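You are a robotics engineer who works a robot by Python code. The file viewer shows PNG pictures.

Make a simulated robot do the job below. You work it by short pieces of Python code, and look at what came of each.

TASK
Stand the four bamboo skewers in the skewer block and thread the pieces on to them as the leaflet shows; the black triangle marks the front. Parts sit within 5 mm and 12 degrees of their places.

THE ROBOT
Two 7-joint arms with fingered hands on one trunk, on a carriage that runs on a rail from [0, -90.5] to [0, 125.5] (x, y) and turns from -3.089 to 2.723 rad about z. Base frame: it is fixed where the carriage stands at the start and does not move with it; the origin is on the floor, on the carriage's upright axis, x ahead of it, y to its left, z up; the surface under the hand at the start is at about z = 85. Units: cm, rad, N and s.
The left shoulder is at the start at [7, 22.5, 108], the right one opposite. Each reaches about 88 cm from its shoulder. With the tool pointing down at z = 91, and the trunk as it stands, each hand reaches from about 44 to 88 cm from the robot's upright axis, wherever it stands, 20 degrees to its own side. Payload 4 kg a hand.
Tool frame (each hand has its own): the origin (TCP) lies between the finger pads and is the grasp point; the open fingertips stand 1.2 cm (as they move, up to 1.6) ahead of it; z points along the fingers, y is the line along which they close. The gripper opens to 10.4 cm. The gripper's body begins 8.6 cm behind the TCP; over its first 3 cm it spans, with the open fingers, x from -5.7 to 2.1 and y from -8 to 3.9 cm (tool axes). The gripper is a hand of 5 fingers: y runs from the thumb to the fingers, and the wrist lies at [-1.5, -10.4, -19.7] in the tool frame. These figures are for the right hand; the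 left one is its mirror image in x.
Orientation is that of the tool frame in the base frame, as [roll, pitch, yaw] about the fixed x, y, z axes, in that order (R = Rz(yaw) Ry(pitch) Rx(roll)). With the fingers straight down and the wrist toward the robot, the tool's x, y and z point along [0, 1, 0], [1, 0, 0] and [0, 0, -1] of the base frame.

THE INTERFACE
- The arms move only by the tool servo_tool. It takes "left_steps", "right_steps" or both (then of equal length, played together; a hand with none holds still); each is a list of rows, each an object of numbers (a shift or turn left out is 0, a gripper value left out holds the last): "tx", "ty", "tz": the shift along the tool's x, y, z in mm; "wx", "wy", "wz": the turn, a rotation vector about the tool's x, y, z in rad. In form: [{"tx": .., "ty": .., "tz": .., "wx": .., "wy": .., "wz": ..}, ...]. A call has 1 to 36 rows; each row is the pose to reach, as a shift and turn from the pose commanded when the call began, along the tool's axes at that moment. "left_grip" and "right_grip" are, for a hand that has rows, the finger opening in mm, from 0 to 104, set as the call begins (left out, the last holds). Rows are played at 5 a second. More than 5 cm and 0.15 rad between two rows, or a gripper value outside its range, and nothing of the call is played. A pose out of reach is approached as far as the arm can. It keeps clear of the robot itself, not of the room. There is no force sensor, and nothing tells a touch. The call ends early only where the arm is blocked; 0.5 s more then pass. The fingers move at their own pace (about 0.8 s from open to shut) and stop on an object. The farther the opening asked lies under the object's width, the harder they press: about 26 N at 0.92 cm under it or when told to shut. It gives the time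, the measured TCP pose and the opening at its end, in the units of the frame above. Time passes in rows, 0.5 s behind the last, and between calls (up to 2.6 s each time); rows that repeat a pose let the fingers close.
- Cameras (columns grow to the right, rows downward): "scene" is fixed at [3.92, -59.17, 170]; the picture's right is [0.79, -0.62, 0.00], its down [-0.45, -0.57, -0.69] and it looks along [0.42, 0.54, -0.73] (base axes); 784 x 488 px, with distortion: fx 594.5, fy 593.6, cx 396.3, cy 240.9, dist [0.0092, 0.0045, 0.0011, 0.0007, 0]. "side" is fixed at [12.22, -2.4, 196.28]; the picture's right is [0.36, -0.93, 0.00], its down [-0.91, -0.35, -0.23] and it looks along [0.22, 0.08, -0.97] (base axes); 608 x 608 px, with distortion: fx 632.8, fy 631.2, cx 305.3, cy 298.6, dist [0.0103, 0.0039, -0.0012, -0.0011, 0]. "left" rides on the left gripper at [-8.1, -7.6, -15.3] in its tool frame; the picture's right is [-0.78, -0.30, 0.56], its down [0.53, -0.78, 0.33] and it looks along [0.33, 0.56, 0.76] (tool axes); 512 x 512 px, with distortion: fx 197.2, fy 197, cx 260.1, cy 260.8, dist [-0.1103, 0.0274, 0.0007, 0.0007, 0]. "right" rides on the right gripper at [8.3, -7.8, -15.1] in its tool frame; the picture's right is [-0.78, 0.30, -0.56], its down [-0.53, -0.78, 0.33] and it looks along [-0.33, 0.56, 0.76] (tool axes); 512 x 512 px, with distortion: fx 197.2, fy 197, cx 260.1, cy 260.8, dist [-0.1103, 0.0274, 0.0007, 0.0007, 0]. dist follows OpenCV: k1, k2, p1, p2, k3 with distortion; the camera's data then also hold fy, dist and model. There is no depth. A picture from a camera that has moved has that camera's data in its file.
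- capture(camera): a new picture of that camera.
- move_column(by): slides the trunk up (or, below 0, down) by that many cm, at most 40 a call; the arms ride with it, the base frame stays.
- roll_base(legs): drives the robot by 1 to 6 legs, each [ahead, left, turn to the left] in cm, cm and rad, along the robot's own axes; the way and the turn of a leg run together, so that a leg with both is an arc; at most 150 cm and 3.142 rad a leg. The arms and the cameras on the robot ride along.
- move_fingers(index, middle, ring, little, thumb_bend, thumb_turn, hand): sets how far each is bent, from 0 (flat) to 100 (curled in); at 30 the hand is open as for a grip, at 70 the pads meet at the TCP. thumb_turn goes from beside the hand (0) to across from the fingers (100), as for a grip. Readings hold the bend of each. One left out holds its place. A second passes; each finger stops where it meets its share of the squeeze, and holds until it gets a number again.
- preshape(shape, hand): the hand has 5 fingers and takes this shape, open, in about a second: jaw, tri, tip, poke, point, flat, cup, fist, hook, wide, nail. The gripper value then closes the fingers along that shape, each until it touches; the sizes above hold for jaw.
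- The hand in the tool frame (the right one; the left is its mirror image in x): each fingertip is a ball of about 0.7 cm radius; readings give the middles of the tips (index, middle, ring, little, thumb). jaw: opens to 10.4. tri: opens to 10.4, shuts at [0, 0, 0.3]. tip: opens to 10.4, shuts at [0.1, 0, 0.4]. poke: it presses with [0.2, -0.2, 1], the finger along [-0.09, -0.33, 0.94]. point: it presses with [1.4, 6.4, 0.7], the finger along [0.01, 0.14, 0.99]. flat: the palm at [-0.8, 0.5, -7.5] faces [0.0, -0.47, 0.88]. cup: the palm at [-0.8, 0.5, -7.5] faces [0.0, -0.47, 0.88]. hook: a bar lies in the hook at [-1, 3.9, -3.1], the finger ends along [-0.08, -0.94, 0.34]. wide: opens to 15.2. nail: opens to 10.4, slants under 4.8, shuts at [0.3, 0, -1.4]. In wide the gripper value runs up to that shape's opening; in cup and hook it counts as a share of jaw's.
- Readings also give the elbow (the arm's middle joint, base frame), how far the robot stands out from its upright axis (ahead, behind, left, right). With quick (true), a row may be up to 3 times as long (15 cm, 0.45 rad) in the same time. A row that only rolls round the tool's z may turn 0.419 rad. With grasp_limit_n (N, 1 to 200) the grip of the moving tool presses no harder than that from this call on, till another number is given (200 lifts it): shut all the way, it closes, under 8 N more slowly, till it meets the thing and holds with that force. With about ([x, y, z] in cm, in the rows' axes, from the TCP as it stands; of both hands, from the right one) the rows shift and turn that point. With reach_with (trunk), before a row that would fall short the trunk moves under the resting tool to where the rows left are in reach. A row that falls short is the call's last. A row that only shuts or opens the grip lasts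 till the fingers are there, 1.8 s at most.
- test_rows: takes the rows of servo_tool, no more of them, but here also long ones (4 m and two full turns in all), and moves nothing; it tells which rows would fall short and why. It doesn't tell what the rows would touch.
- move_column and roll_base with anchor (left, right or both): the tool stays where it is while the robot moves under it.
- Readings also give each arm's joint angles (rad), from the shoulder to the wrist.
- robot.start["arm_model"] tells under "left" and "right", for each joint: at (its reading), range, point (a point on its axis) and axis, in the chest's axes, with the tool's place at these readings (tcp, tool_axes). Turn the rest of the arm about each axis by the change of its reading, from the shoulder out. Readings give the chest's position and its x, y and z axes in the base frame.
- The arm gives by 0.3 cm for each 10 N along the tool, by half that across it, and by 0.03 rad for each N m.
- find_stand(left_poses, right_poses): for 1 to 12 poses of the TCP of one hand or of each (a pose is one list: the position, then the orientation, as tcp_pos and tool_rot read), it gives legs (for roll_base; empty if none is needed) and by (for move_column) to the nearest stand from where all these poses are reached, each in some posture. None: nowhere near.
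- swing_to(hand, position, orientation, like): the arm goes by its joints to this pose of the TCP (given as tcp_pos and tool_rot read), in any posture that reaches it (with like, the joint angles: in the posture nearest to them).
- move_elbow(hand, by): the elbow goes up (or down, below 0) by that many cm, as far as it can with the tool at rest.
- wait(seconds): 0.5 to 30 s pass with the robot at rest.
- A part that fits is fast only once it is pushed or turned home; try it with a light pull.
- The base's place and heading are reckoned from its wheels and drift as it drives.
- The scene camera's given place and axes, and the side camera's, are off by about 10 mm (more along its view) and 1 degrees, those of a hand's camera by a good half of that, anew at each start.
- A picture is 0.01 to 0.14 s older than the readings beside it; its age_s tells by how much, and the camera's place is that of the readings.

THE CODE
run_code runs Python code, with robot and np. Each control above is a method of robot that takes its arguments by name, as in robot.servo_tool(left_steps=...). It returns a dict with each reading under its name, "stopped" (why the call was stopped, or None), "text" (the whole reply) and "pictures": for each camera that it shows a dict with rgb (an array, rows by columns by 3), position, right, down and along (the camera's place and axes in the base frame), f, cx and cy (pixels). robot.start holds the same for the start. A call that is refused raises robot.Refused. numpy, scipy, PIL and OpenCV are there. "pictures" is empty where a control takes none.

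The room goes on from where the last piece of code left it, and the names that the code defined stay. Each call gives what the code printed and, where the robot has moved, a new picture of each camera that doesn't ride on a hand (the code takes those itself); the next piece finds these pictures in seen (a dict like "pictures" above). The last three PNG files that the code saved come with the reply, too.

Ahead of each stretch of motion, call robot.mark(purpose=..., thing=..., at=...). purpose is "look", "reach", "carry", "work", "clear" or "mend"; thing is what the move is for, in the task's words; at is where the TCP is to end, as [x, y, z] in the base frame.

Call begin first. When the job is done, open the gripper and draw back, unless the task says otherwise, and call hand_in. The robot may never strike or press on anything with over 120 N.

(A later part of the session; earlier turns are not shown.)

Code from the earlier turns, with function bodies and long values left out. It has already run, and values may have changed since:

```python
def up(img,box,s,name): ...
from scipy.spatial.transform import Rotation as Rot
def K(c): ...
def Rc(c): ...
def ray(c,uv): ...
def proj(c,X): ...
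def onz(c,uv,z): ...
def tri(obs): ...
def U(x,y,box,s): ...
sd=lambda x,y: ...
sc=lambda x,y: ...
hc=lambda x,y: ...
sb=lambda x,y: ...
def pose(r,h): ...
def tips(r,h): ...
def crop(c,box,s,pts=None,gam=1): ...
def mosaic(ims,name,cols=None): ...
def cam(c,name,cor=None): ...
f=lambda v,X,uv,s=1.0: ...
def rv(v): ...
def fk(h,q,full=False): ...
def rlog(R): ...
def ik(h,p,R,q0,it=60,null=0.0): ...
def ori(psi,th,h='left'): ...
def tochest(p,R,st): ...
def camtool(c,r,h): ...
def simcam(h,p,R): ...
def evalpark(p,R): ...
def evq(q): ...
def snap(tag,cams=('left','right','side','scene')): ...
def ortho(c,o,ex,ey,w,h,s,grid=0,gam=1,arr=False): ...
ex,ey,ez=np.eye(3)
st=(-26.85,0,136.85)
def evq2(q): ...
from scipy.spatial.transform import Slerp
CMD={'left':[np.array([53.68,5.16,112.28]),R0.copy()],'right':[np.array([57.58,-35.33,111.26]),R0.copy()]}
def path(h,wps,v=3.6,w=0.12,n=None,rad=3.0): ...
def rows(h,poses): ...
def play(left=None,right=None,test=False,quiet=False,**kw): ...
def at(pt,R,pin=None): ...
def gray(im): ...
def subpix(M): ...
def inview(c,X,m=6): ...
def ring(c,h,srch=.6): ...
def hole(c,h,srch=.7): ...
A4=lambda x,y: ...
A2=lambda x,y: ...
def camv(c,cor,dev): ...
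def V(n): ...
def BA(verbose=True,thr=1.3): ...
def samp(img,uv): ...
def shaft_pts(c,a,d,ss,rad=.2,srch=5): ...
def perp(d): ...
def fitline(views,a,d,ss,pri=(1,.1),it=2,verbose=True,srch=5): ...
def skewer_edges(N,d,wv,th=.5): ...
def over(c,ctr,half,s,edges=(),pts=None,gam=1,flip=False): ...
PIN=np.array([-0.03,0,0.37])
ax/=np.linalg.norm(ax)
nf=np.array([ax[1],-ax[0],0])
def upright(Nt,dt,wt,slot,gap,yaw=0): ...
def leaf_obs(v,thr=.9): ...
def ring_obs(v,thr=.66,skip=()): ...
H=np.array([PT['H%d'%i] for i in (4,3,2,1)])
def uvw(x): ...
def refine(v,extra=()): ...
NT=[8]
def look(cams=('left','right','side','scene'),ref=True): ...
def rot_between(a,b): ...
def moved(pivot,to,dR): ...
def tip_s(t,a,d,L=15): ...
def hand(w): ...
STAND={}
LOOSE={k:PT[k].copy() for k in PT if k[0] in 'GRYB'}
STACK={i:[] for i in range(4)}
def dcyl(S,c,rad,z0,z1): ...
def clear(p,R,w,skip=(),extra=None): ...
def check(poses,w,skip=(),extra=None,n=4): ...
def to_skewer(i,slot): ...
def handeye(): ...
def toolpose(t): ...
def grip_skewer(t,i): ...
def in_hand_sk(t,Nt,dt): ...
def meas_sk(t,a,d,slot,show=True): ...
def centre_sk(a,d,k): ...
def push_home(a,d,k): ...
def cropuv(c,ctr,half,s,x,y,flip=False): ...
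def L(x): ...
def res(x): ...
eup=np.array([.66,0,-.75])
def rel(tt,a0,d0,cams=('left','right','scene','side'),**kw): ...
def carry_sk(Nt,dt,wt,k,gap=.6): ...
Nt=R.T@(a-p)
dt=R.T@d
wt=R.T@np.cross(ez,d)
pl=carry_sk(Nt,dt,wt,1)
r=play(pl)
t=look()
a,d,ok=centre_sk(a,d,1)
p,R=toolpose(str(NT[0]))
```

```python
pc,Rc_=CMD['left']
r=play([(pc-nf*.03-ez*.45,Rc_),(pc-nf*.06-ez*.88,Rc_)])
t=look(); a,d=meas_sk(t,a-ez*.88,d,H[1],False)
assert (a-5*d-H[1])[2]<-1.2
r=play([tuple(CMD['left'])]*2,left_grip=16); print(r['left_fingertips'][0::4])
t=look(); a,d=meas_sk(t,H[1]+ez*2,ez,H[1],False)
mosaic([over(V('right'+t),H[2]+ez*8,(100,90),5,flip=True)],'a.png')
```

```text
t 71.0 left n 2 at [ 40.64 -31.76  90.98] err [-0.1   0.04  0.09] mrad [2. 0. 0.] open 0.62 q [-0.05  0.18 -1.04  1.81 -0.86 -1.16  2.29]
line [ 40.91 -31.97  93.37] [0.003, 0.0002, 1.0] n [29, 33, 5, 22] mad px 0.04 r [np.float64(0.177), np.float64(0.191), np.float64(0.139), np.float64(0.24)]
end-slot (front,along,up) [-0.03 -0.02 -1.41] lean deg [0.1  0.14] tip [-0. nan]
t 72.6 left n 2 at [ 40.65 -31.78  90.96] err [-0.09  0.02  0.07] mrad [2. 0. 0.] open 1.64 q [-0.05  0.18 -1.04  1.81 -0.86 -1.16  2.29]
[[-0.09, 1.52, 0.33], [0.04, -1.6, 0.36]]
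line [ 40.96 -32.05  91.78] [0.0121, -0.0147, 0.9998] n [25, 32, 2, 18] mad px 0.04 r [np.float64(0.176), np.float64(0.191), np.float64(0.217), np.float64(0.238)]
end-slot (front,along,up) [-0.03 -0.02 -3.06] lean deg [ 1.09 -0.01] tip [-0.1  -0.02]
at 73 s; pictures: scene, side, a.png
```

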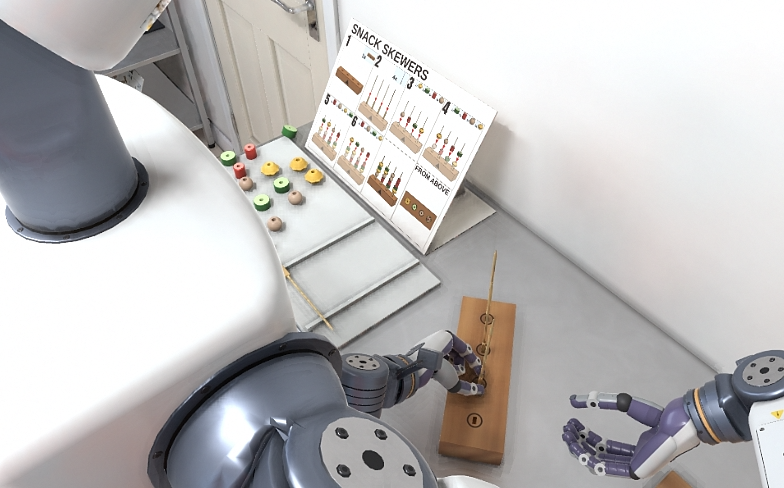

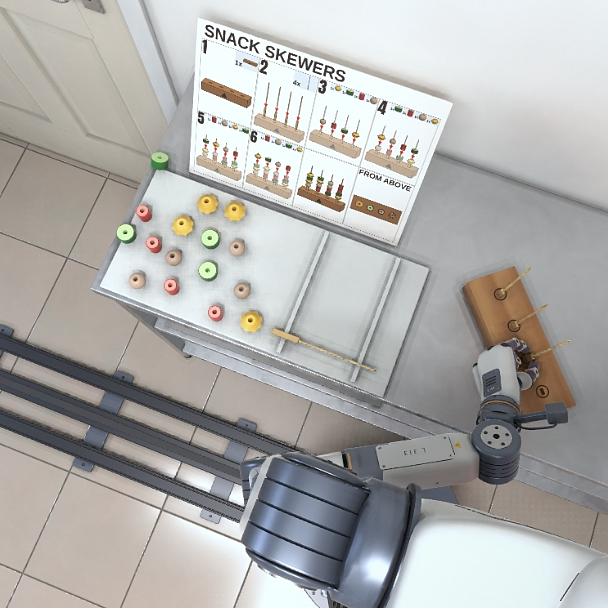

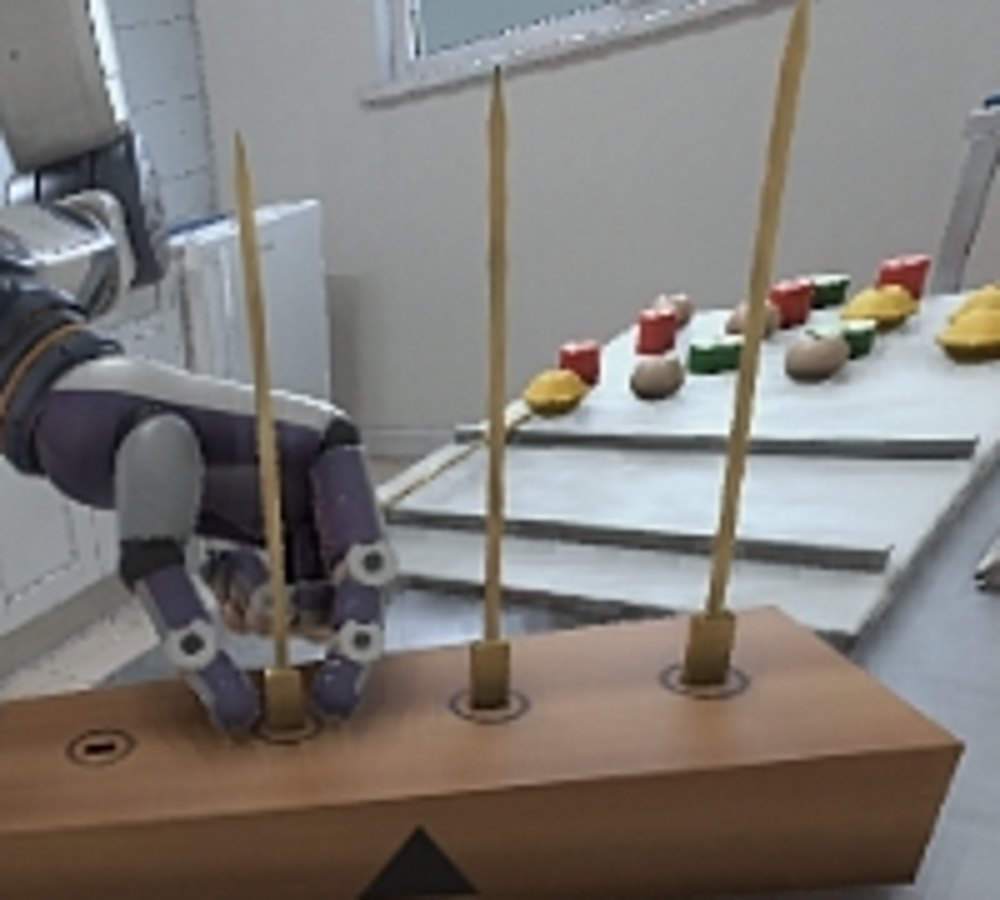

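```python
STAND[1]=(a,d)
p,R=CMD['left']; Rp=rv(np.array([0,1.,0])*np.radians(-4))@ori(-91.2,-42); g=np.array([30.15,6.85,87.25])
mid=Slerp([0,1],Rot.from_matrix([R,Rp]))(.9).as_matrix()
pl=path('left',[(p-nf*3.5+ez*2.4,R,2.),(at(g+[0,-.5,4.5],mid),mid),(at(g+ez*1.2,Rp),Rp,1.5)])
print(len(pl),check(pl,2.6),check(pl[3:],2.6)); tx=play(pl,test=True); print(tx[:200]); assert tx.startswith('every')
robot.mark(purpose='reach',thing='fourth bamboo skewer',at=list(at(g,Rp).round(1)))
r=play(pl,left_grip=27); t=look()
a,d,X=rel(t,[30.17,5.95,87.2],[-.012,-1,-.006],pri=(.15,.01)); print(a,d)
p,R=toolpose(t); g=a-d*.85+[0,0,.03]; dl=g-(p+R@(PIN+[0,.12,0])); print(dl); assert np.linalg.norm(dl[:2])<.5 and -1.7<dl[2]<-.8
pc,Rc_=CMD['left']; r=play([(pc+dl*[.7,.7,.55],Rc_),(pc+dl,Rc_)]); t=look()
a,d,X=rel(t,a,d,pri=(.15,.01)); print(a,d)
mosaic([over(V('left'+t),a,50,7,skewer_edges(a,d,np.cross(ez,d),.4),gam=.7),over(V('side'+t),a-2*d,25,14,skewer_edges(a,d,np.cross(ez,d),.4))],'a.png')
```

```text
19 [('block', (0.49, 0)), ('S1', (1.09, 0)), ('table', (1.73, 18)), ('S2', (2.32, 0))] [('table', (1.73, 15)), ('block', (2.74, 0)), ('S1', (5.32, 0)), ('S2', (5.63, 0))]
every row is in reach
left fingertips at the last pose, as now bent (base frame): [[31.6, 6.8, 88.6], [29.4, 4.1, 93.0], [28.9, 4.7, 94.7], [28.8, 5.2, 95.8], [28.5, 6.9, 88.5]]
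t 76.8 left n 19 at [30.18  6.63 88.86] err [0.06 0.01 0.12] mrad [4. 0. 3.] open 2.72 q [-0.03  0.94 -1.14  2.14 -0.59 -1.64  1.08]
40 axis at pinch: y 0.11, up -1.29; tips mid y -0.09, up (index, thumb) [0.01 0.07]
[30.2   5.95 87.2 ] [-0.01 -1.   -0.01]
[ 0.08 -0.05 -1.26]
t 77.5 left n 2 at [30.11  6.5  87.42] err [-0.09 -0.07 -0.06] mrad [3. 0. 2.] open 2.72 q [-0.04  0.93 -1.15  2.09 -0.6  -1.62  1.1 ]
41 axis at pinch: y 0.17, up -0.02; tips mid y -0.09, up (index, thumb) [0.01 0.07]
[30.22  5.95 87.19] [-0.01 -1.   -0.01]
at 78 s; pictures: scene, side, a.png
```

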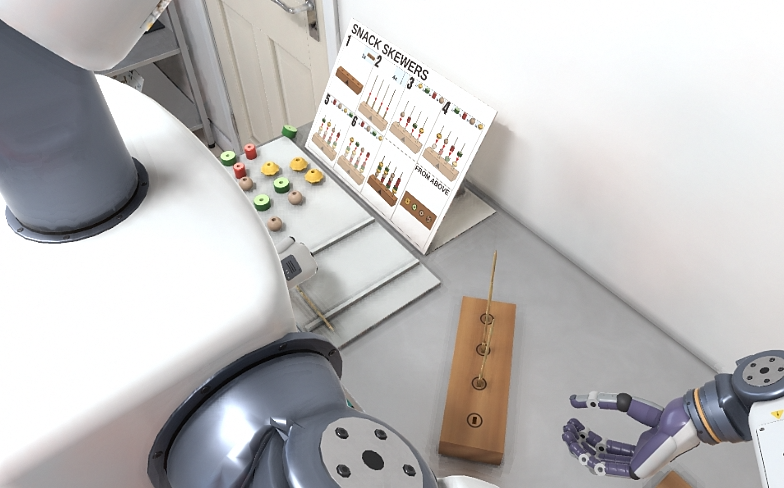

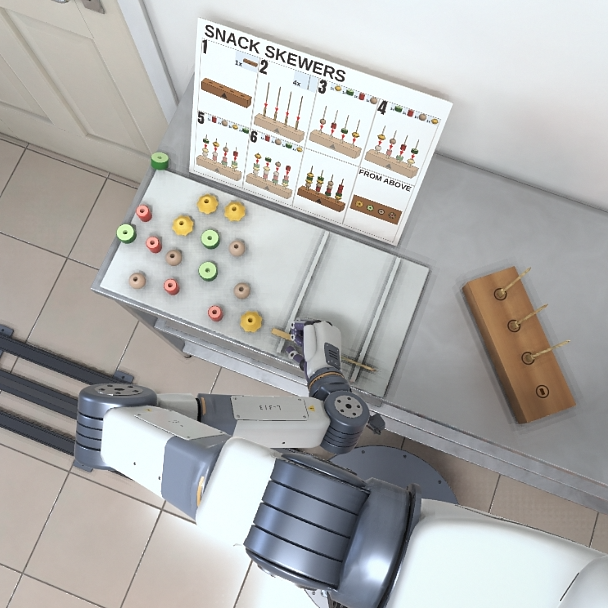

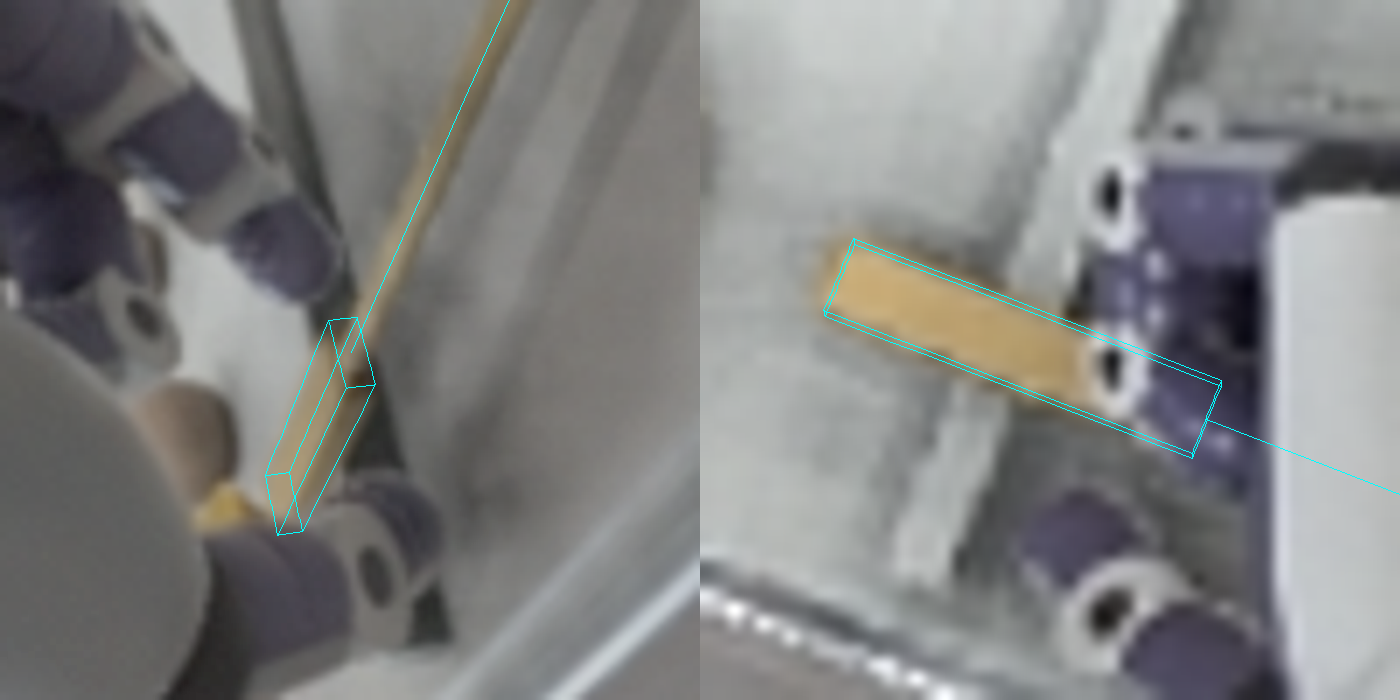

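```python
r=play([tuple(CMD['left'])],left_grip=0,grasp_limit_n=7.5); T=np.array(r['left_fingertips'])[[0,4]]; print(T)
t=look(); a,d,X=rel(t,a-d*.1,d,pri=(.2,.03)); print(a,d)
mosaic([over(V('left'+t),a,30,9,gam=.7),over(V('side'+t),a-2*d,20,13)],'b.png')
assert T[0,1]-T[1,1]>1.85 and abs((X-PIN)@eup)<.16
p,R=toolpose(t); Nt=R.T@(a-p); dt=R.T@d; wt=R.T@np.cross(ez,d); print(Nt,dt,wt)
pl=carry_sk(Nt,dt,wt,0)
robot.mark(purpose='carry',thing='fourth bamboo skewer',at=list(pl[-1][0].round(1)))
r=play(pl); print(r['left_fingertips'][0::4],r['chest position'])
t=look(); p,R=toolpose(t); a,d=meas_sk(t,p+R@Nt,R@dt,H[0]); print(R.T@(a-p),R.T@d)
```

```text
t 79.3 left n 1 at [30.1   6.55 87.47] err [-0.1  -0.02 -0.01] mrad [3. 0. 2.] open 0.46 q [-0.04  0.93 -1.15  2.1  -0.6  -1.62  1.1 ]
[[-0.17  0.75  0.57]
 [-0.06 -1.2   0.3 ]]
42 axis at pinch: y 0.05, up 0.01; tips mid y -0.22, up (index, thumb) [-0.24  0.03]
[30.08  6.05 87.24] [-0.02 -1.   -0.02]
[-0.61  0.05 -0.15] [-0.75 -0.   -0.66] [-0.05  1.    0.05]
21 [('block', (0.29, 20)), ('table', (1.17, 0)), ('Y4', (1.93, 0)), ('S1', (2.81, 20))] [('block', (1.32, 15)), ('S1', (3.53, 15)), ('table', (5.25, 15)), ('Y4', (5.59, 0))] every row is in reach
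le
t 84.2 left n 21 at [ 36.15 -35.58  94.95] err [0.06 0.08 0.14] mrad [ 1. -2.  0.] open 0.47 q [-0.08  0.12 -1.17  1.89 -0.96 -1.32  2.27]
[[-0.12, 0.69, 0.41], [-0.1, -1.33, 0.28]] [-0.02, -26.83, 137.03]
line [ 36.24 -35.95  95.36] [0.0276, 0.0254, 0.9993] n [30, 31, 6, 28] mad px 0.05 r [np.float64(0.175), np.float64(0.247), np.float64(0.208), np.float64(0.236)]
end-slot (front,along,up) [ 0.05 -0.34  0.34] lean deg [-0.1   2.14] tip [-0.34 -0.16]
[-0.42 -0.08  0.01] [-0.75  0.04 -0.66]
at 84 s; pictures: scene, side, b.png, a.png
```

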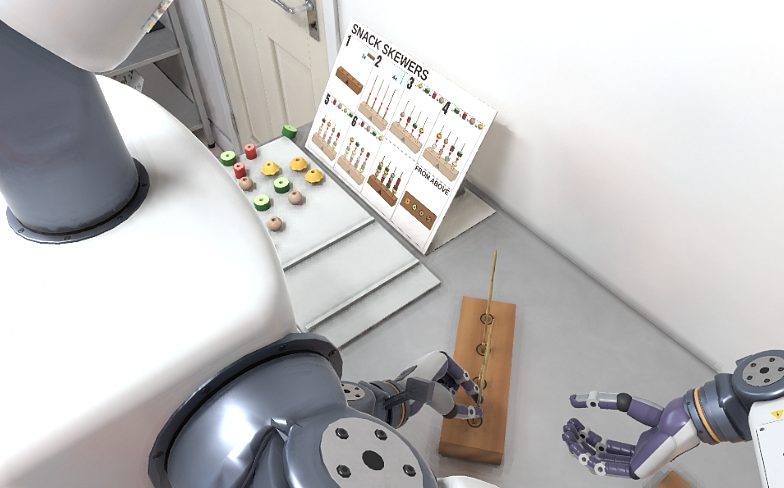

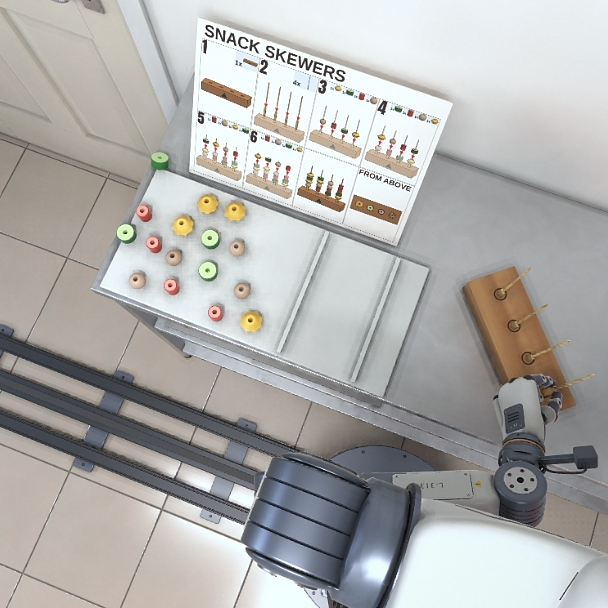

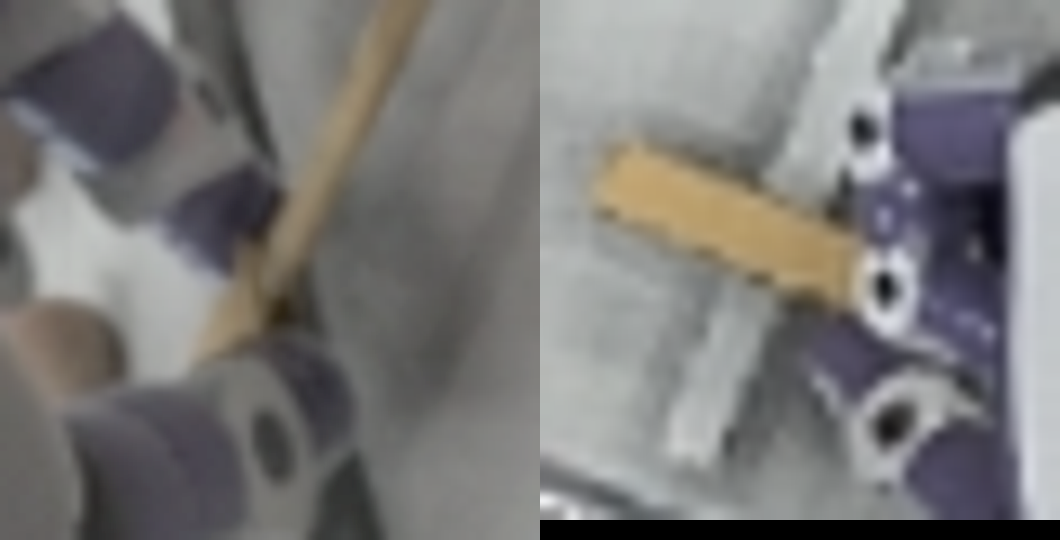

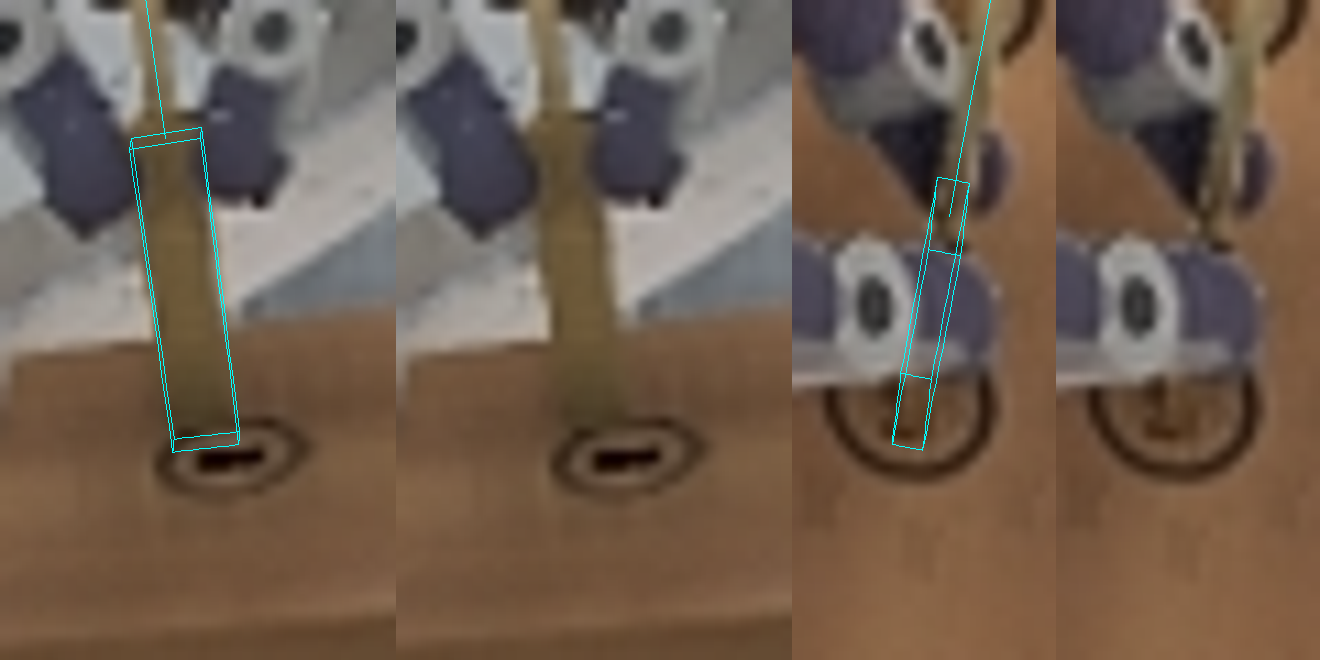

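```python
a=a+d*.25
end=H[0]+ez*.25; m=moved(a-5*d,end+ax*.03,rot_between(d,ez)); r=play([m,m]); print(r['left_fingertips'][0::4])
t=look(); a,d=meas_sk(t,end+5*ez,ez,H[0])
c=V('right'+t); pp=shaft_pts(c,a,d,np.arange(-3.4,-1.4,.2),rad=.52); print([(round(q[1],1),(q[0]-proj(c,a+d*q[1])[0]).round(2)[0],round(q[2],2)) for q in pp])
pp=shaft_pts(c,a,d,np.arange(1,13,1.)); print([(round(q[1],1),(q[0]-proj(c,a+d*q[1])[0]).round(2)[0],round(q[2],2)) for q in pp])
```

```text
t 84.6 left n 2 at [ 36.07 -35.57  94.61] err [-0.14 -0.06  0.13] mrad [-1. -0. -1.] open 0.47 q [-0.08  0.12 -1.18  1.87 -0.99 -1.31  2.28]
[[-0.12, 0.69, 0.41], [-0.1, -1.33, 0.28]]
line [ 36.26 -35.89  95.02] [0.0101, 0.003, 0.9999] n [30, 33, 6, 27] mad px 0.13 r [np.float64(0.177), np.float64(0.25), np.float64(0.205), np.float64(0.241)]
end-slot (front,along,up) [-0.02 -0.14  0.13] lean deg [0.24 0.55] tip [-0.14 -0.1 ]
[(np.float64(-3.0), np.float64(0.18), np.float64(0.47)), (np.float64(-2.8), np.float64(0.0), np.float64(0.48)), (np.float64(-2.6), np.float64(-0.06), np.float64(0.46)), (np.float64(-2.4), np.float64(-0.07), np.float64(0.46)), (np.float64(-2.2), np.float64(-0.1), np.float64(0.45)), (np.float64(-2.0), np.float64(-0.08), np.float64(0.45)), (np.float64(-1.8), np.float64(-0.01), np.float64(0.46)), (np.float64(-1.6), np.float64(0.02), np.float64(0.47))]
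[(np.float64(1.0), np.float64(-0.12), np.float64(0.18)), (np.float64(2.0), np.float64(-0.77), np.float64(0.3)), (np.float64(3.0), np.float64(0.12), np.float64(0.33)), (np.float64(4.0), np.float64(0.16), np.float64(0.32)), (np.float64(8.0), np.float64(0.38), np.float64(0.27)), (np.float64(9.0), np.float64(0.15), np.float64(0.29)), (np.float64(10.0), np.float64(0.16), np.float64(0.26)), (np.float64(11.0), np.float64(0.11), np.float64(0.21)), (np.float64(12.0), np.float64(0.06), np.float64(0.2))]
at 85 s; pictures: scene, side, a.png
```

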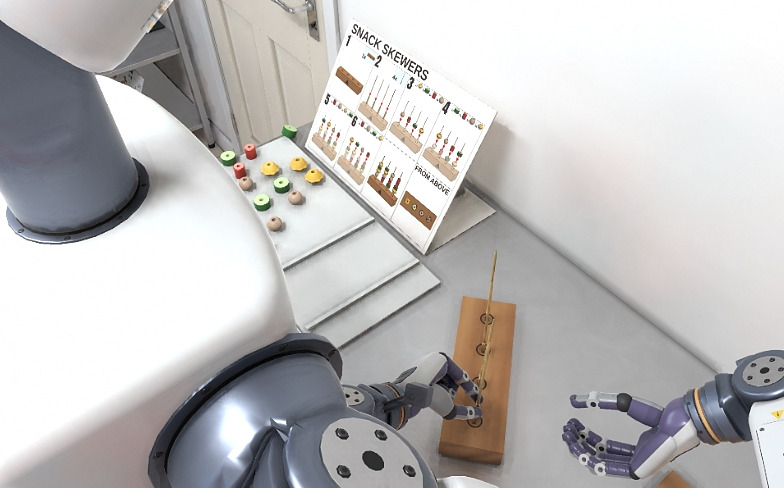

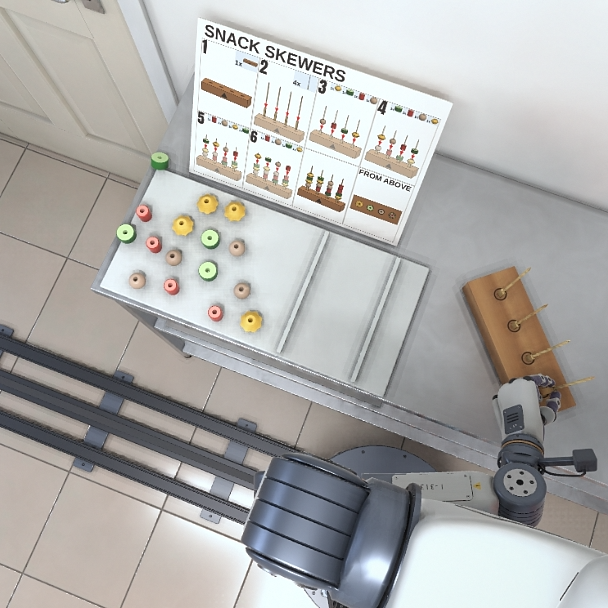

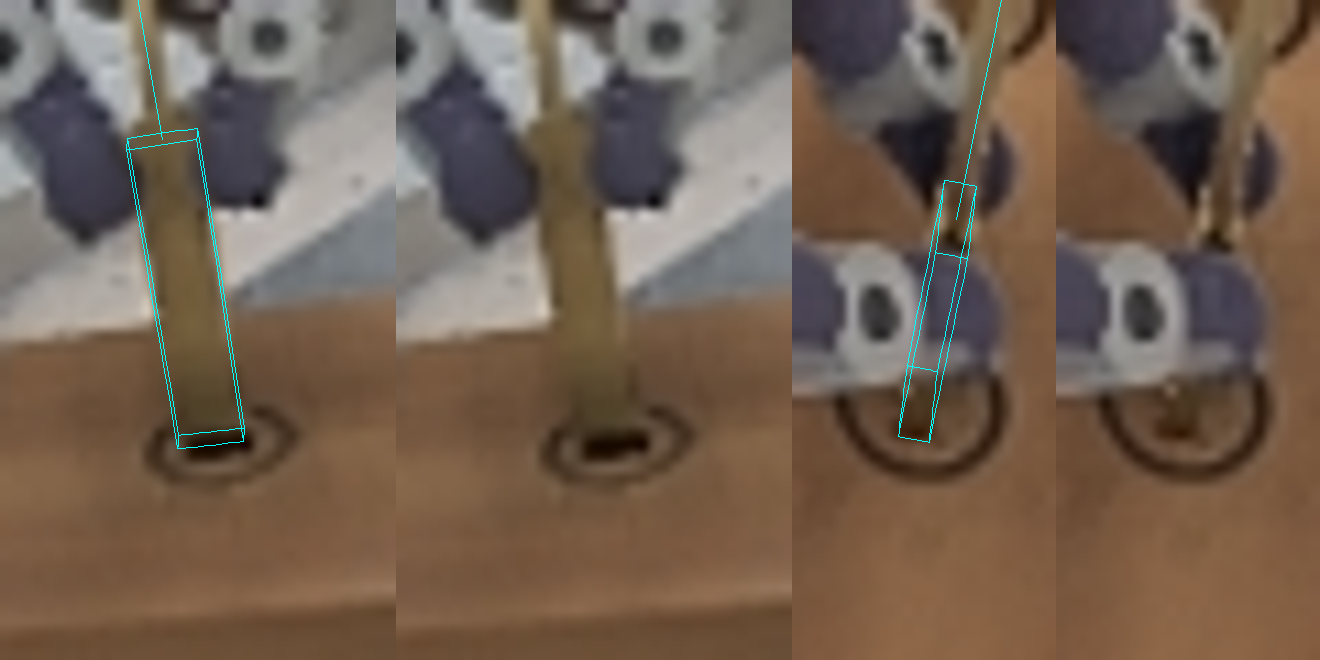

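```python
a=a+d*.1
a,d,ok=centre_sk(a,d,0); print(ok)
```

```text
t 85.1 left n 2 at [ 36.27 -35.41  94.55] err [-0.01  0.04  0.15] mrad [ 3.  2. -0.] open 0.47 q [-0.08  0.12 -1.18  1.86 -1.   -1.31  2.29]
line [ 36.37 -35.79  94.92] [-0.0068, -0.0047, 1.0] n [30, 29, 5, 26] mad px 0.05 r [np.float64(0.176), np.float64(0.237), np.float64(0.224), np.float64(0.248)]
end-slot (front,along,up) [-0.    0.1   0.01] lean deg [-0.05 -0.47] tip [-0.18 -0.1 ]
t 86.4 left n 4 at [ 36.25 -35.55  93.96] err [ 0.05 -0.04  0.02] mrad [ 3.  2. -0.] open 0.47 q [-0.08  0.12 -1.18  1.84 -1.01 -1.3   2.3 ]
[[-0.12, 0.69, 0.41], [-0.1, -1.33, 0.28]]
line [ 36.31 -35.89  94.32] [-0.006, -0.0067, 1.0] n [29, 32, 5, 24] mad px 0.06 r [np.float64(0.174), np.float64(0.258), np.float64(0.258), np.float64(0.254)]
end-slot (front,along,up) [ 0.03 -0.01 -0.45] lean deg [ 0.07 -0.51] tip [-0.02  0.02]
True
at 86 s; pictures: scene, side, a.png
```

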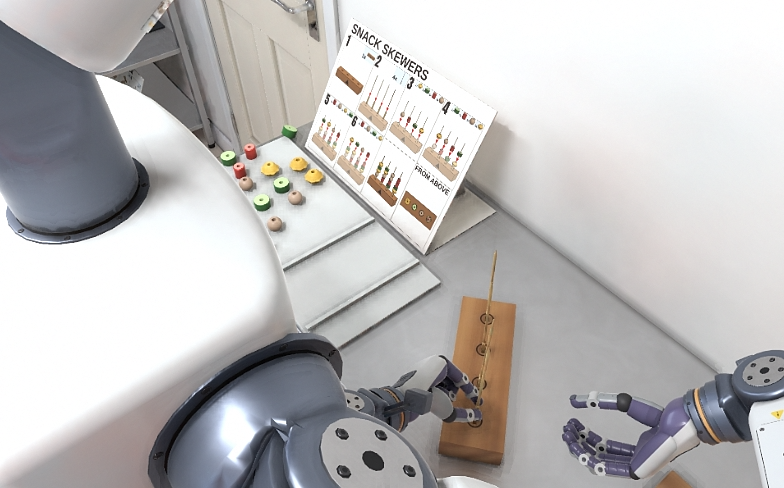

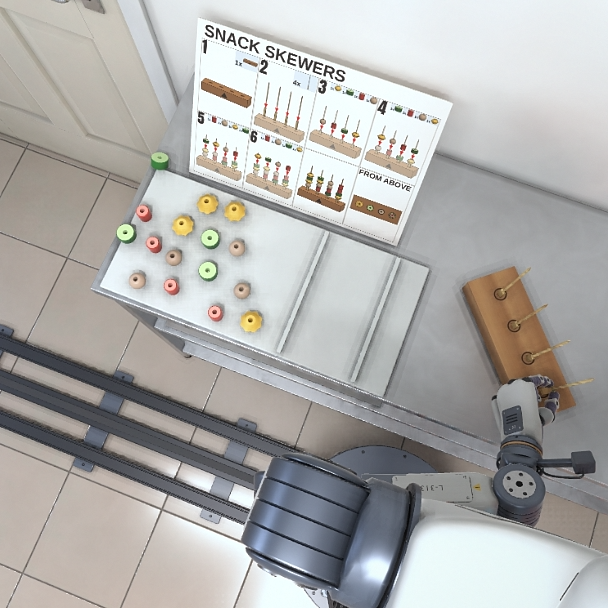

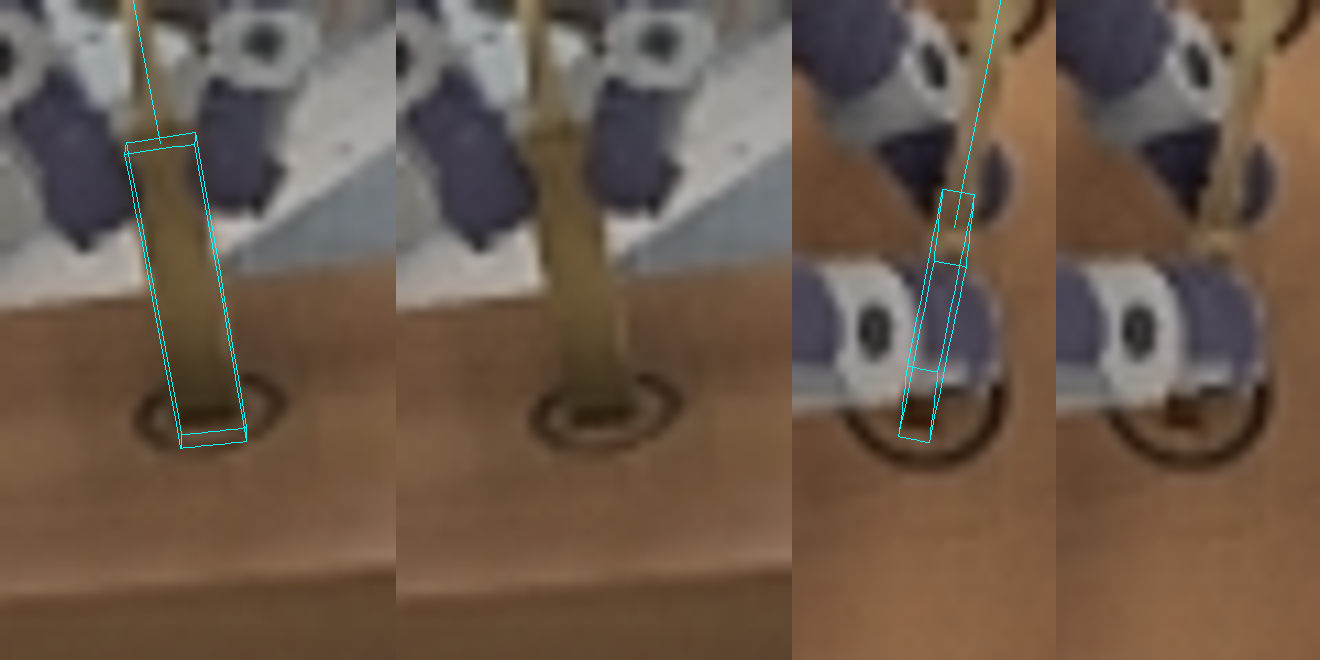

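```python
dep=push_home(a,d,0); t=str(NT[0])
PROF={'G':[(-1,1.7),(1,1.7)],'R':[(-1.5,1.2),(1.5,1.2)],'B':[(z,np.sqrt(1.5**2-z*z)) for z in(-1.38,-1,-.5,0,.5,1,1.38)],'Y':[(-1.4,.7),(-.1,1.85),(.1,1.85),(1.4,.7)]}
def piece_edges(k,c,n=ez):
    e1,e2=perp(n); an=np.linspace(0,2*np.pi,40)[:,None]; cir=lambda z,r_:c+n*z+r_*(np.cos(an)*e1+np.sin(an)*e2)
    return [cir(z,r_) for z,r_ in PROF[k[0]]]+[cir(PROF[k[0]][-1][0],.3)]
ctr=lambda k:LOOSE[k]-ez*PROF[k[0]][-1][0]
ims=[]
for k,v in[('Y4','left32'),('R4','left4'),('G4','left4'),('B3','left4'),('Y3','left0'),('R3','left0'),('G3','left0'),('B2','left0')]:
    c=V(v); w=int(max(14,np.linalg.norm(proj(c,ctr(k)+ex*2.6)[0]-proj(c,ctr(k))[0])))
    ims.append(over(c,ctr(k),w,360/(2*w),piece_edges(k,ctr(k)),gam=.7))
for k in['Y3','R3','G3','B2']: ims.append(over(V('scene0'),ctr(k),12,15,piece_edges(k,ctr(k))))
mosaic(ims,'a.png',4)
```

```text
t 88.5 left n 7 at [ 36.2  -35.41  91.25] err [-0.01  0.07  0.14] mrad [ 3.  2. -0.] open 0.46 q [-0.07  0.13 -1.18  1.76 -1.02 -1.26  2.38]
[[-0.12, 0.69, 0.41], [-0.1, -1.33, 0.28]]
line [ 36.31 -35.78  91.69] [-0.0162, 0.0114, 0.9998] n [24, 32, 4, 13] mad px 0.09 r [np.float64(0.174), np.float64(0.25), np.float64(0.248), np.float64(0.255)]
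end-slot (front,along,up) [ 0.05  0.05 -3.23] lean deg [-1.1  -0.29] tip [-0.38  0.08]
at 89 s; pictures: scene, side, a.png
```

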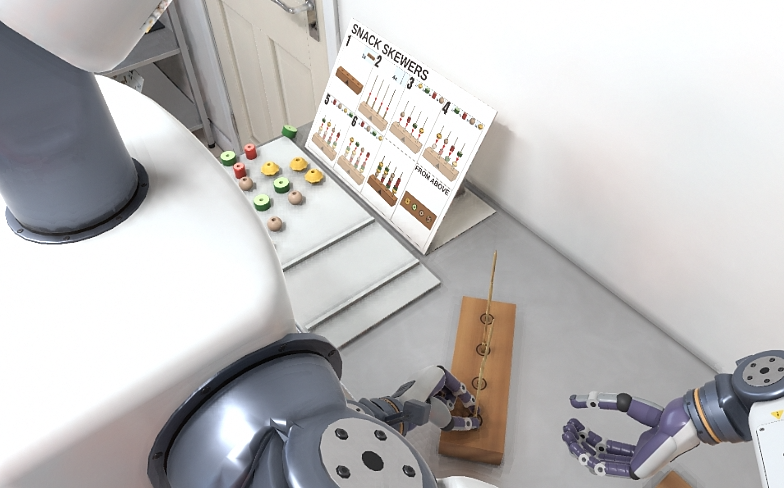

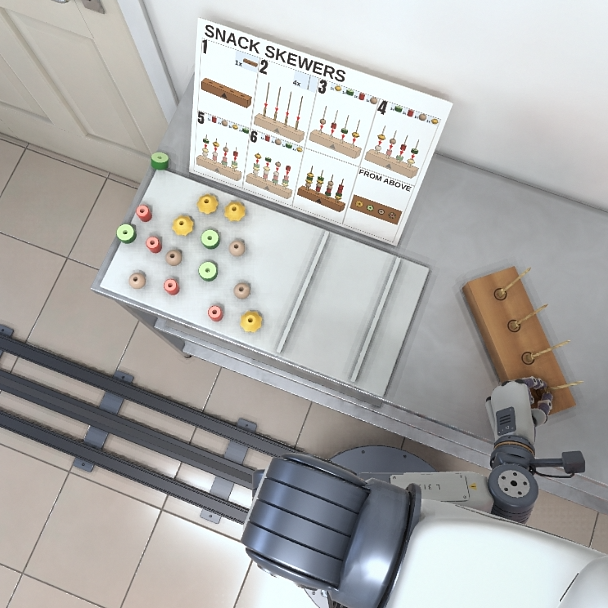

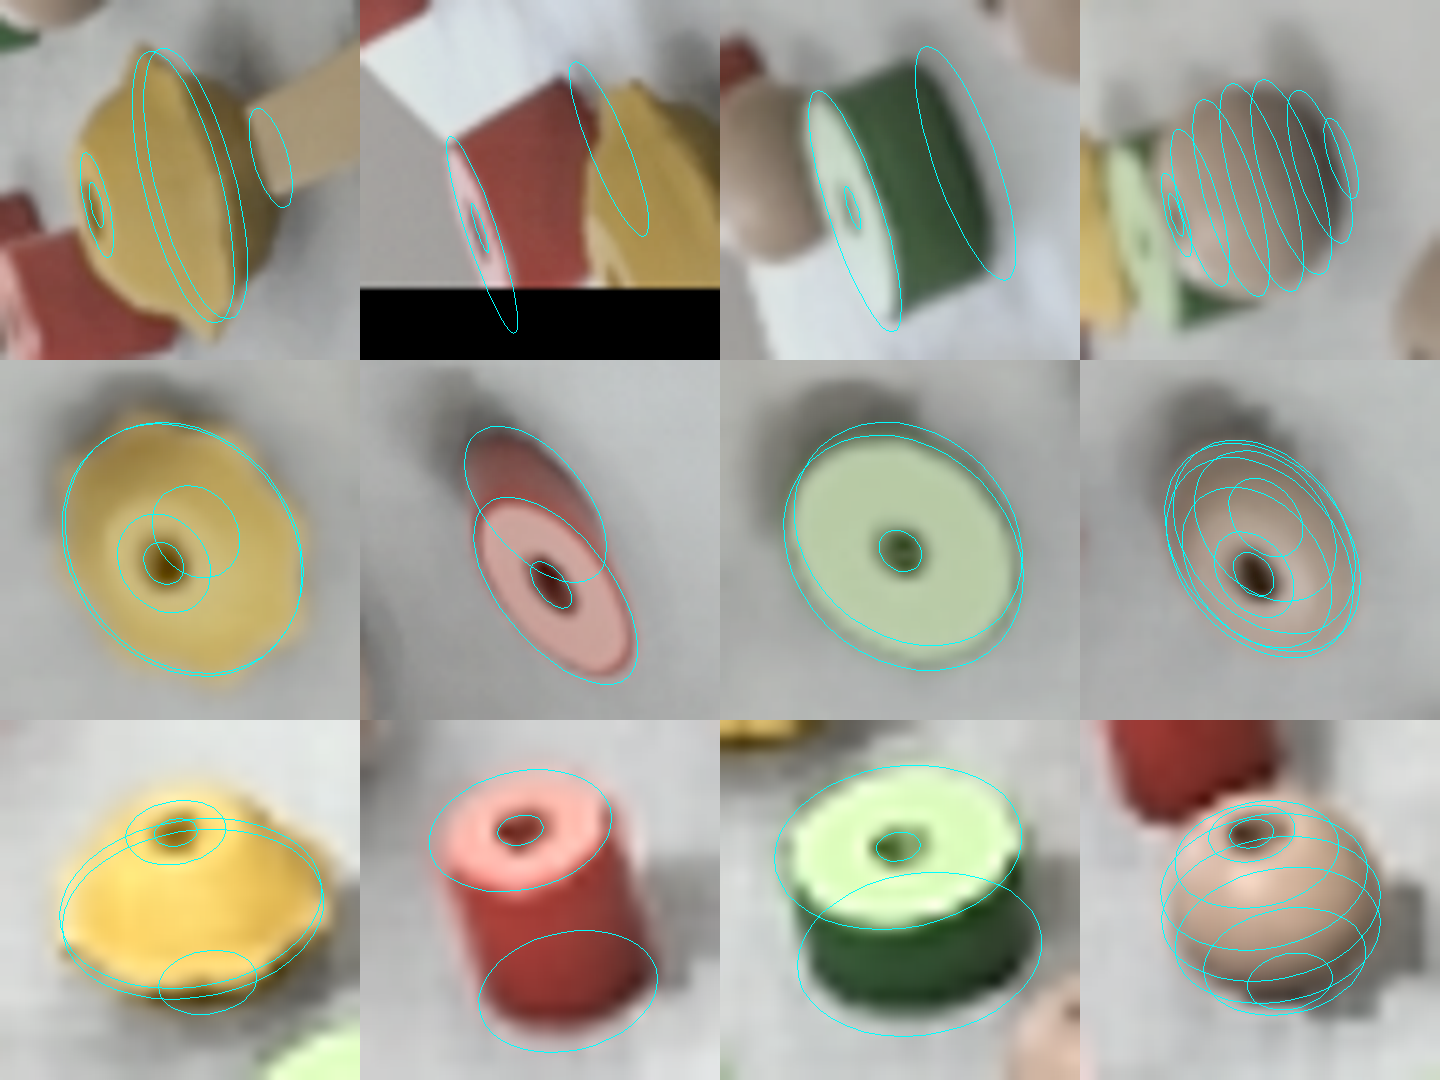

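```python
ZM=86.0
DIM={'G':(1.63,1.8),'R':(1.15,2.8),'Y':(2.0,2.6),'B':(1.5,2.65)}
GW={'G':3.25,'R':2.3,'Y':3.6,'B':3.0}; GZ={'G':87.15,'R':87.6,'Y':87.33,'B':87.3}
STAND[0]=(H[0]+ez*1.95,ez.copy())
LAY=[list('BRGY'),list('YBRG'),list('GYBR'),list('YGBR')]
def zseat(k): return 91.78+sum(DIM[x[0]][1] for x in STACK[k])
def place_clear(k,c,psi,th,wopen):
    R=ori(psi,th); m=9; who=None
    z0=zseat(k)+GZ[c]-ZM
    for z,w in[(z0,wopen),(z0+1.5,GW[c]),(z0+4,GW[c])]:
        o=clear(at([*H[k][:2],z],R),R,w,skip=['S%d'%k,'table']); kk=min(o,key=o.get)
        if o[kk]<m: m,who=o[kk],kk
    S=hand(GW[c]); S[:,:3]=at([*H[k][:2],z0],R)+S[:,:3]@R.T
    return m,who,dcyl(S,H[k],.2,z0+2,106.8)
keepL=dict(LOOSE); LOOSE.clear()
for order in([3,2,1,0],[0,1,2,3]):
    print(order)
    for k in range(4): STACK[k]=[]
    for L_ in LAY:
        for k in order:
            c=L_[k]; print(' ',k,c,' | '.join('th%d '%th+' '.join('%4.1f'%place_clear(k,c,psi,th,GW[c]+.8)[0] for psi in(-75,-65,-57,-50,-42,-35,-25)) for th in(32,42)),'own %.1f'%place_clear(k,c,-50,32,4)[2])
            STACK[k].append(c)
for k in range(4): STACK[k]=[]
LOOSE.update(keepL)
```

```text
[3, 2, 1, 0]
  3 Y th32  2.5  2.1  1.9  1.6  1.3  0.9  0.3 | th42  2.5  2.1  1.9  1.7  1.3  1.1  0.5 own 1.6
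  2 G th32 -0.4 -0.4 -0.4 -0.3 -0.1  0.2  0.5 | th42 -0.9 -0.5 -0.4 -0.2  0.0  0.4  0.7 own 1.6
  1 R th32  0.7  0.7  0.7  0.8  0.9  1.1  0.5 | th42  0.4  0.6  0.6  0.7  0.9  1.2  0.7 own 1.5
  0 B th32  0.0  0.5  0.5  0.7  0.9  1.2  1.7 | th42 -0.1  0.4  0.6  0.7  1.0  1.3  1.8 own 1.6
  3 G th32  2.0  1.8  1.7  1.7  1.4  1.0  0.3 | th42  2.0  1.8  1.7  1.7  1.5  1.2  0.5 own 1.6
  2 R th32  0.1  0.4  0.4  0.5  0.7  0.9  0.6 | th42 -0.3  0.2  0.4  0.5  0.7  1.0  0.9 own 1.5
  1 B th32  0.7  0.8  0.7  0.8  1.0  1.0  0.4 | th42  0.4  0.7  0.7  0.8  1.1  1.2  0.6 own 1.6
  0 Y th32 -0.2 -0.1 -0.0  0.1  0.3  0.7  1.2 | th42 -0.4 -0.1 -0.0  0.1  0.4  0.8  1.3 own 1.6
  3 R th32  2.4  2.2  2.1  2.0  1.6  1.1  0.5 | th42  2.4  2.2  2.1  2.1  1.7  1.4  0.7 own 1.5
  2 B th32  0.1  0.6  0.6  0.7  0.9  1.1  0.5 | th42 -0.1  0.5  0.6  0.7  1.0  1.1  0.8 own 1.6
  1 Y th32  0.5  0.3  0.2  0.3  0.5  0.8  0.3 | th42  0.2  0.2  0.2  0.3  0.5  0.8  0.5 own 1.6
  0 G th32 -0.6 -0.4 -0.4 -0.3 -0.0  0.2  0.8 | th42 -0.9 -0.5 -0.4 -0.2  0.1  0.4  0.9 own 1.6
  3 R th32  2.2  2.0  1.9  1.9  1.6  1.1  0.5 | th42  2.2  2.0  1.9  1.9  1.7  1.4  0.7 own 1.5
  2 B th32  0.0  0.6  0.6  0.6  0.7  0.7  0.5 | th42 -0.1  0.4  0.6  0.6  0.6  0.7  0.8 own 1.6
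  1 G th32  0.4  0.3  0.2  0.3  0.5  0.8  0.4 | th42  0.0  0.2  0.2  0.3  0.6  0.9  0.6 own 1.6
  0 Y th32 -0.3 -0.2 -0.2 -0.1  0.2  0.5  0.8 | th42 -0.5 -0.3 -0.2  0.0  0.3  0.5  0.8 own 1.6
[0, 1, 2, 3]
  0 B th32  0.8  1.1  1.4  1.5  1.8  2.1  2.5 | th42  0.8  1.2  1.4  1.6  1.9  2.2  2.5 own 1.6
  1 R th32  0.7  1.3  1.2  0.9  0.7  0.6  0.5 | th42  0.7  1.3  1.2  0.9  0.6  0.5  0.3 own 1.5
  2 G th32  0.6  1.0  1.2  0.9  0.6  0.5  0.4 | th42  0.6  1.0  1.3  1.0  0.7  0.4  0.2 own 1.6
  3 Y th32  1.1  0.8  0.6  0.4  0.4  0.4  0.3 | th42  1.1  0.8  0.6  0.4  0.3  0.2  0.3 own 1.6
  0 Y th32  0.8  1.0  1.2  1.3  1.5  1.6  1.9 | th42  0.7  1.0  1.2  1.4  1.5  1.6  1.9 own 1.6
  1 B th32  0.7  0.7  0.4  0.2 -0.0 -0.1 -0.1 | th42  0.7  0.7  0.5  0.2 -0.1 -0.2 -0.3 own 1.6
  2 R th32  0.6  1.2  1.1  0.8  0.5  0.3  0.2 | th42  0.6  1.1  1.1  0.9  0.6  0.3 -0.1 own 1.5
  3 G th32  1.7  1.4  1.2  1.0  0.8  0.7  0.3 | th42  1.7  1.4  1.2  1.0  0.7  0.6  0.5 own 1.6
  0 G th32  0.8  1.1  1.2  1.2  1.2  1.3  1.6 | th42  0.8  1.1  1.2  1.2  1.2  1.3  1.6 own 1.6
  1 Y th32  0.7  0.8  0.6  0.5  0.4  0.5  0.3 | th42  0.6  0.8  0.6  0.5  0.4  0.3  0.4 own 1.6
  2 B th32  0.6  0.7  0.4  0.1 -0.2 -0.4 -0.5 | th42  0.6  0.7  0.5  0.2 -0.1 -0.4 -0.7 own 1.6
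  3 R th32  1.7  1.4  1.1  0.8  0.6  0.5  0.5 | th42  1.7  1.5  1.2  0.9  0.6  0.4  0.2 own 1.5
  0 Y th32  0.6  0.4  0.3  0.3  0.3  0.5  0.8 | th42  0.5  0.3  0.3  0.2  0.3  0.5  0.8 own 1.6
  1 G th32  0.7  0.6  0.4  0.2  0.1  0.2  0.3 | th42  0.7  0.6  0.4  0.2  0.1  0.0  0.1 own 1.6
  2 B th32  0.6  0.8  0.7  0.5  0.3  0.2  0.2 | th42  0.6  0.8  0.7  0.6  0.3  0.1 -0.0 own 1.6
  3 R th32  1.7  1.4  1.1  0.9  0.7  0.5  0.5 | th42  1.7  1.5  1.2  0.9  0.6  0.4  0.3 own 1.5
at 89 s; pictures: none, as the robot has not moved
```

```python
TH=33
for k in(0,1,3):
    for psi in(-67,-50):
        R=ori(psi,TH); ps=[(at([*H[k][:2],z],R),R) for z in(100,111,104,93)]
        print(k,psi,play(ps,test=True).split('\n')[0][:300],ik('left',*tochest(*ps[1],st),np.array(r['left_joint angles']),70,.5)[0])
```

```text
0 -67 every row is in reach [ 0.03 -0.15 -1.    2.32 -0.6  -1.74  1.26]
0 -50 left hand would fall short: row 2 (row 2: the arm would meet the robot's body; short by 0.6 cm and 0.0 rad; another posture of the arm reaches the last pose; with reach_with the robot looks for a place from which the rows are in reach) [-0.07 -0.28 -1.06  2.21 -0.94 -1.76  1.4 ]
1 -67 every row is in reach [ 0.19 -0.01 -0.86  2.32 -0.36 -1.75  1.3 ]
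1 -50 every row is in reach [ 0.06 -0.2  -0.91  2.24 -0.76 -1.78  1.37]
3 -67 every row is in reach [ 0.58  0.44 -0.86  2.22  0.18 -1.59  1.63]
3 -50 every row is in reach [ 0.3   0.02 -0.65  2.19 -0.35 -1.76  1.4 ]
at 89 s; pictures: scene, side
```

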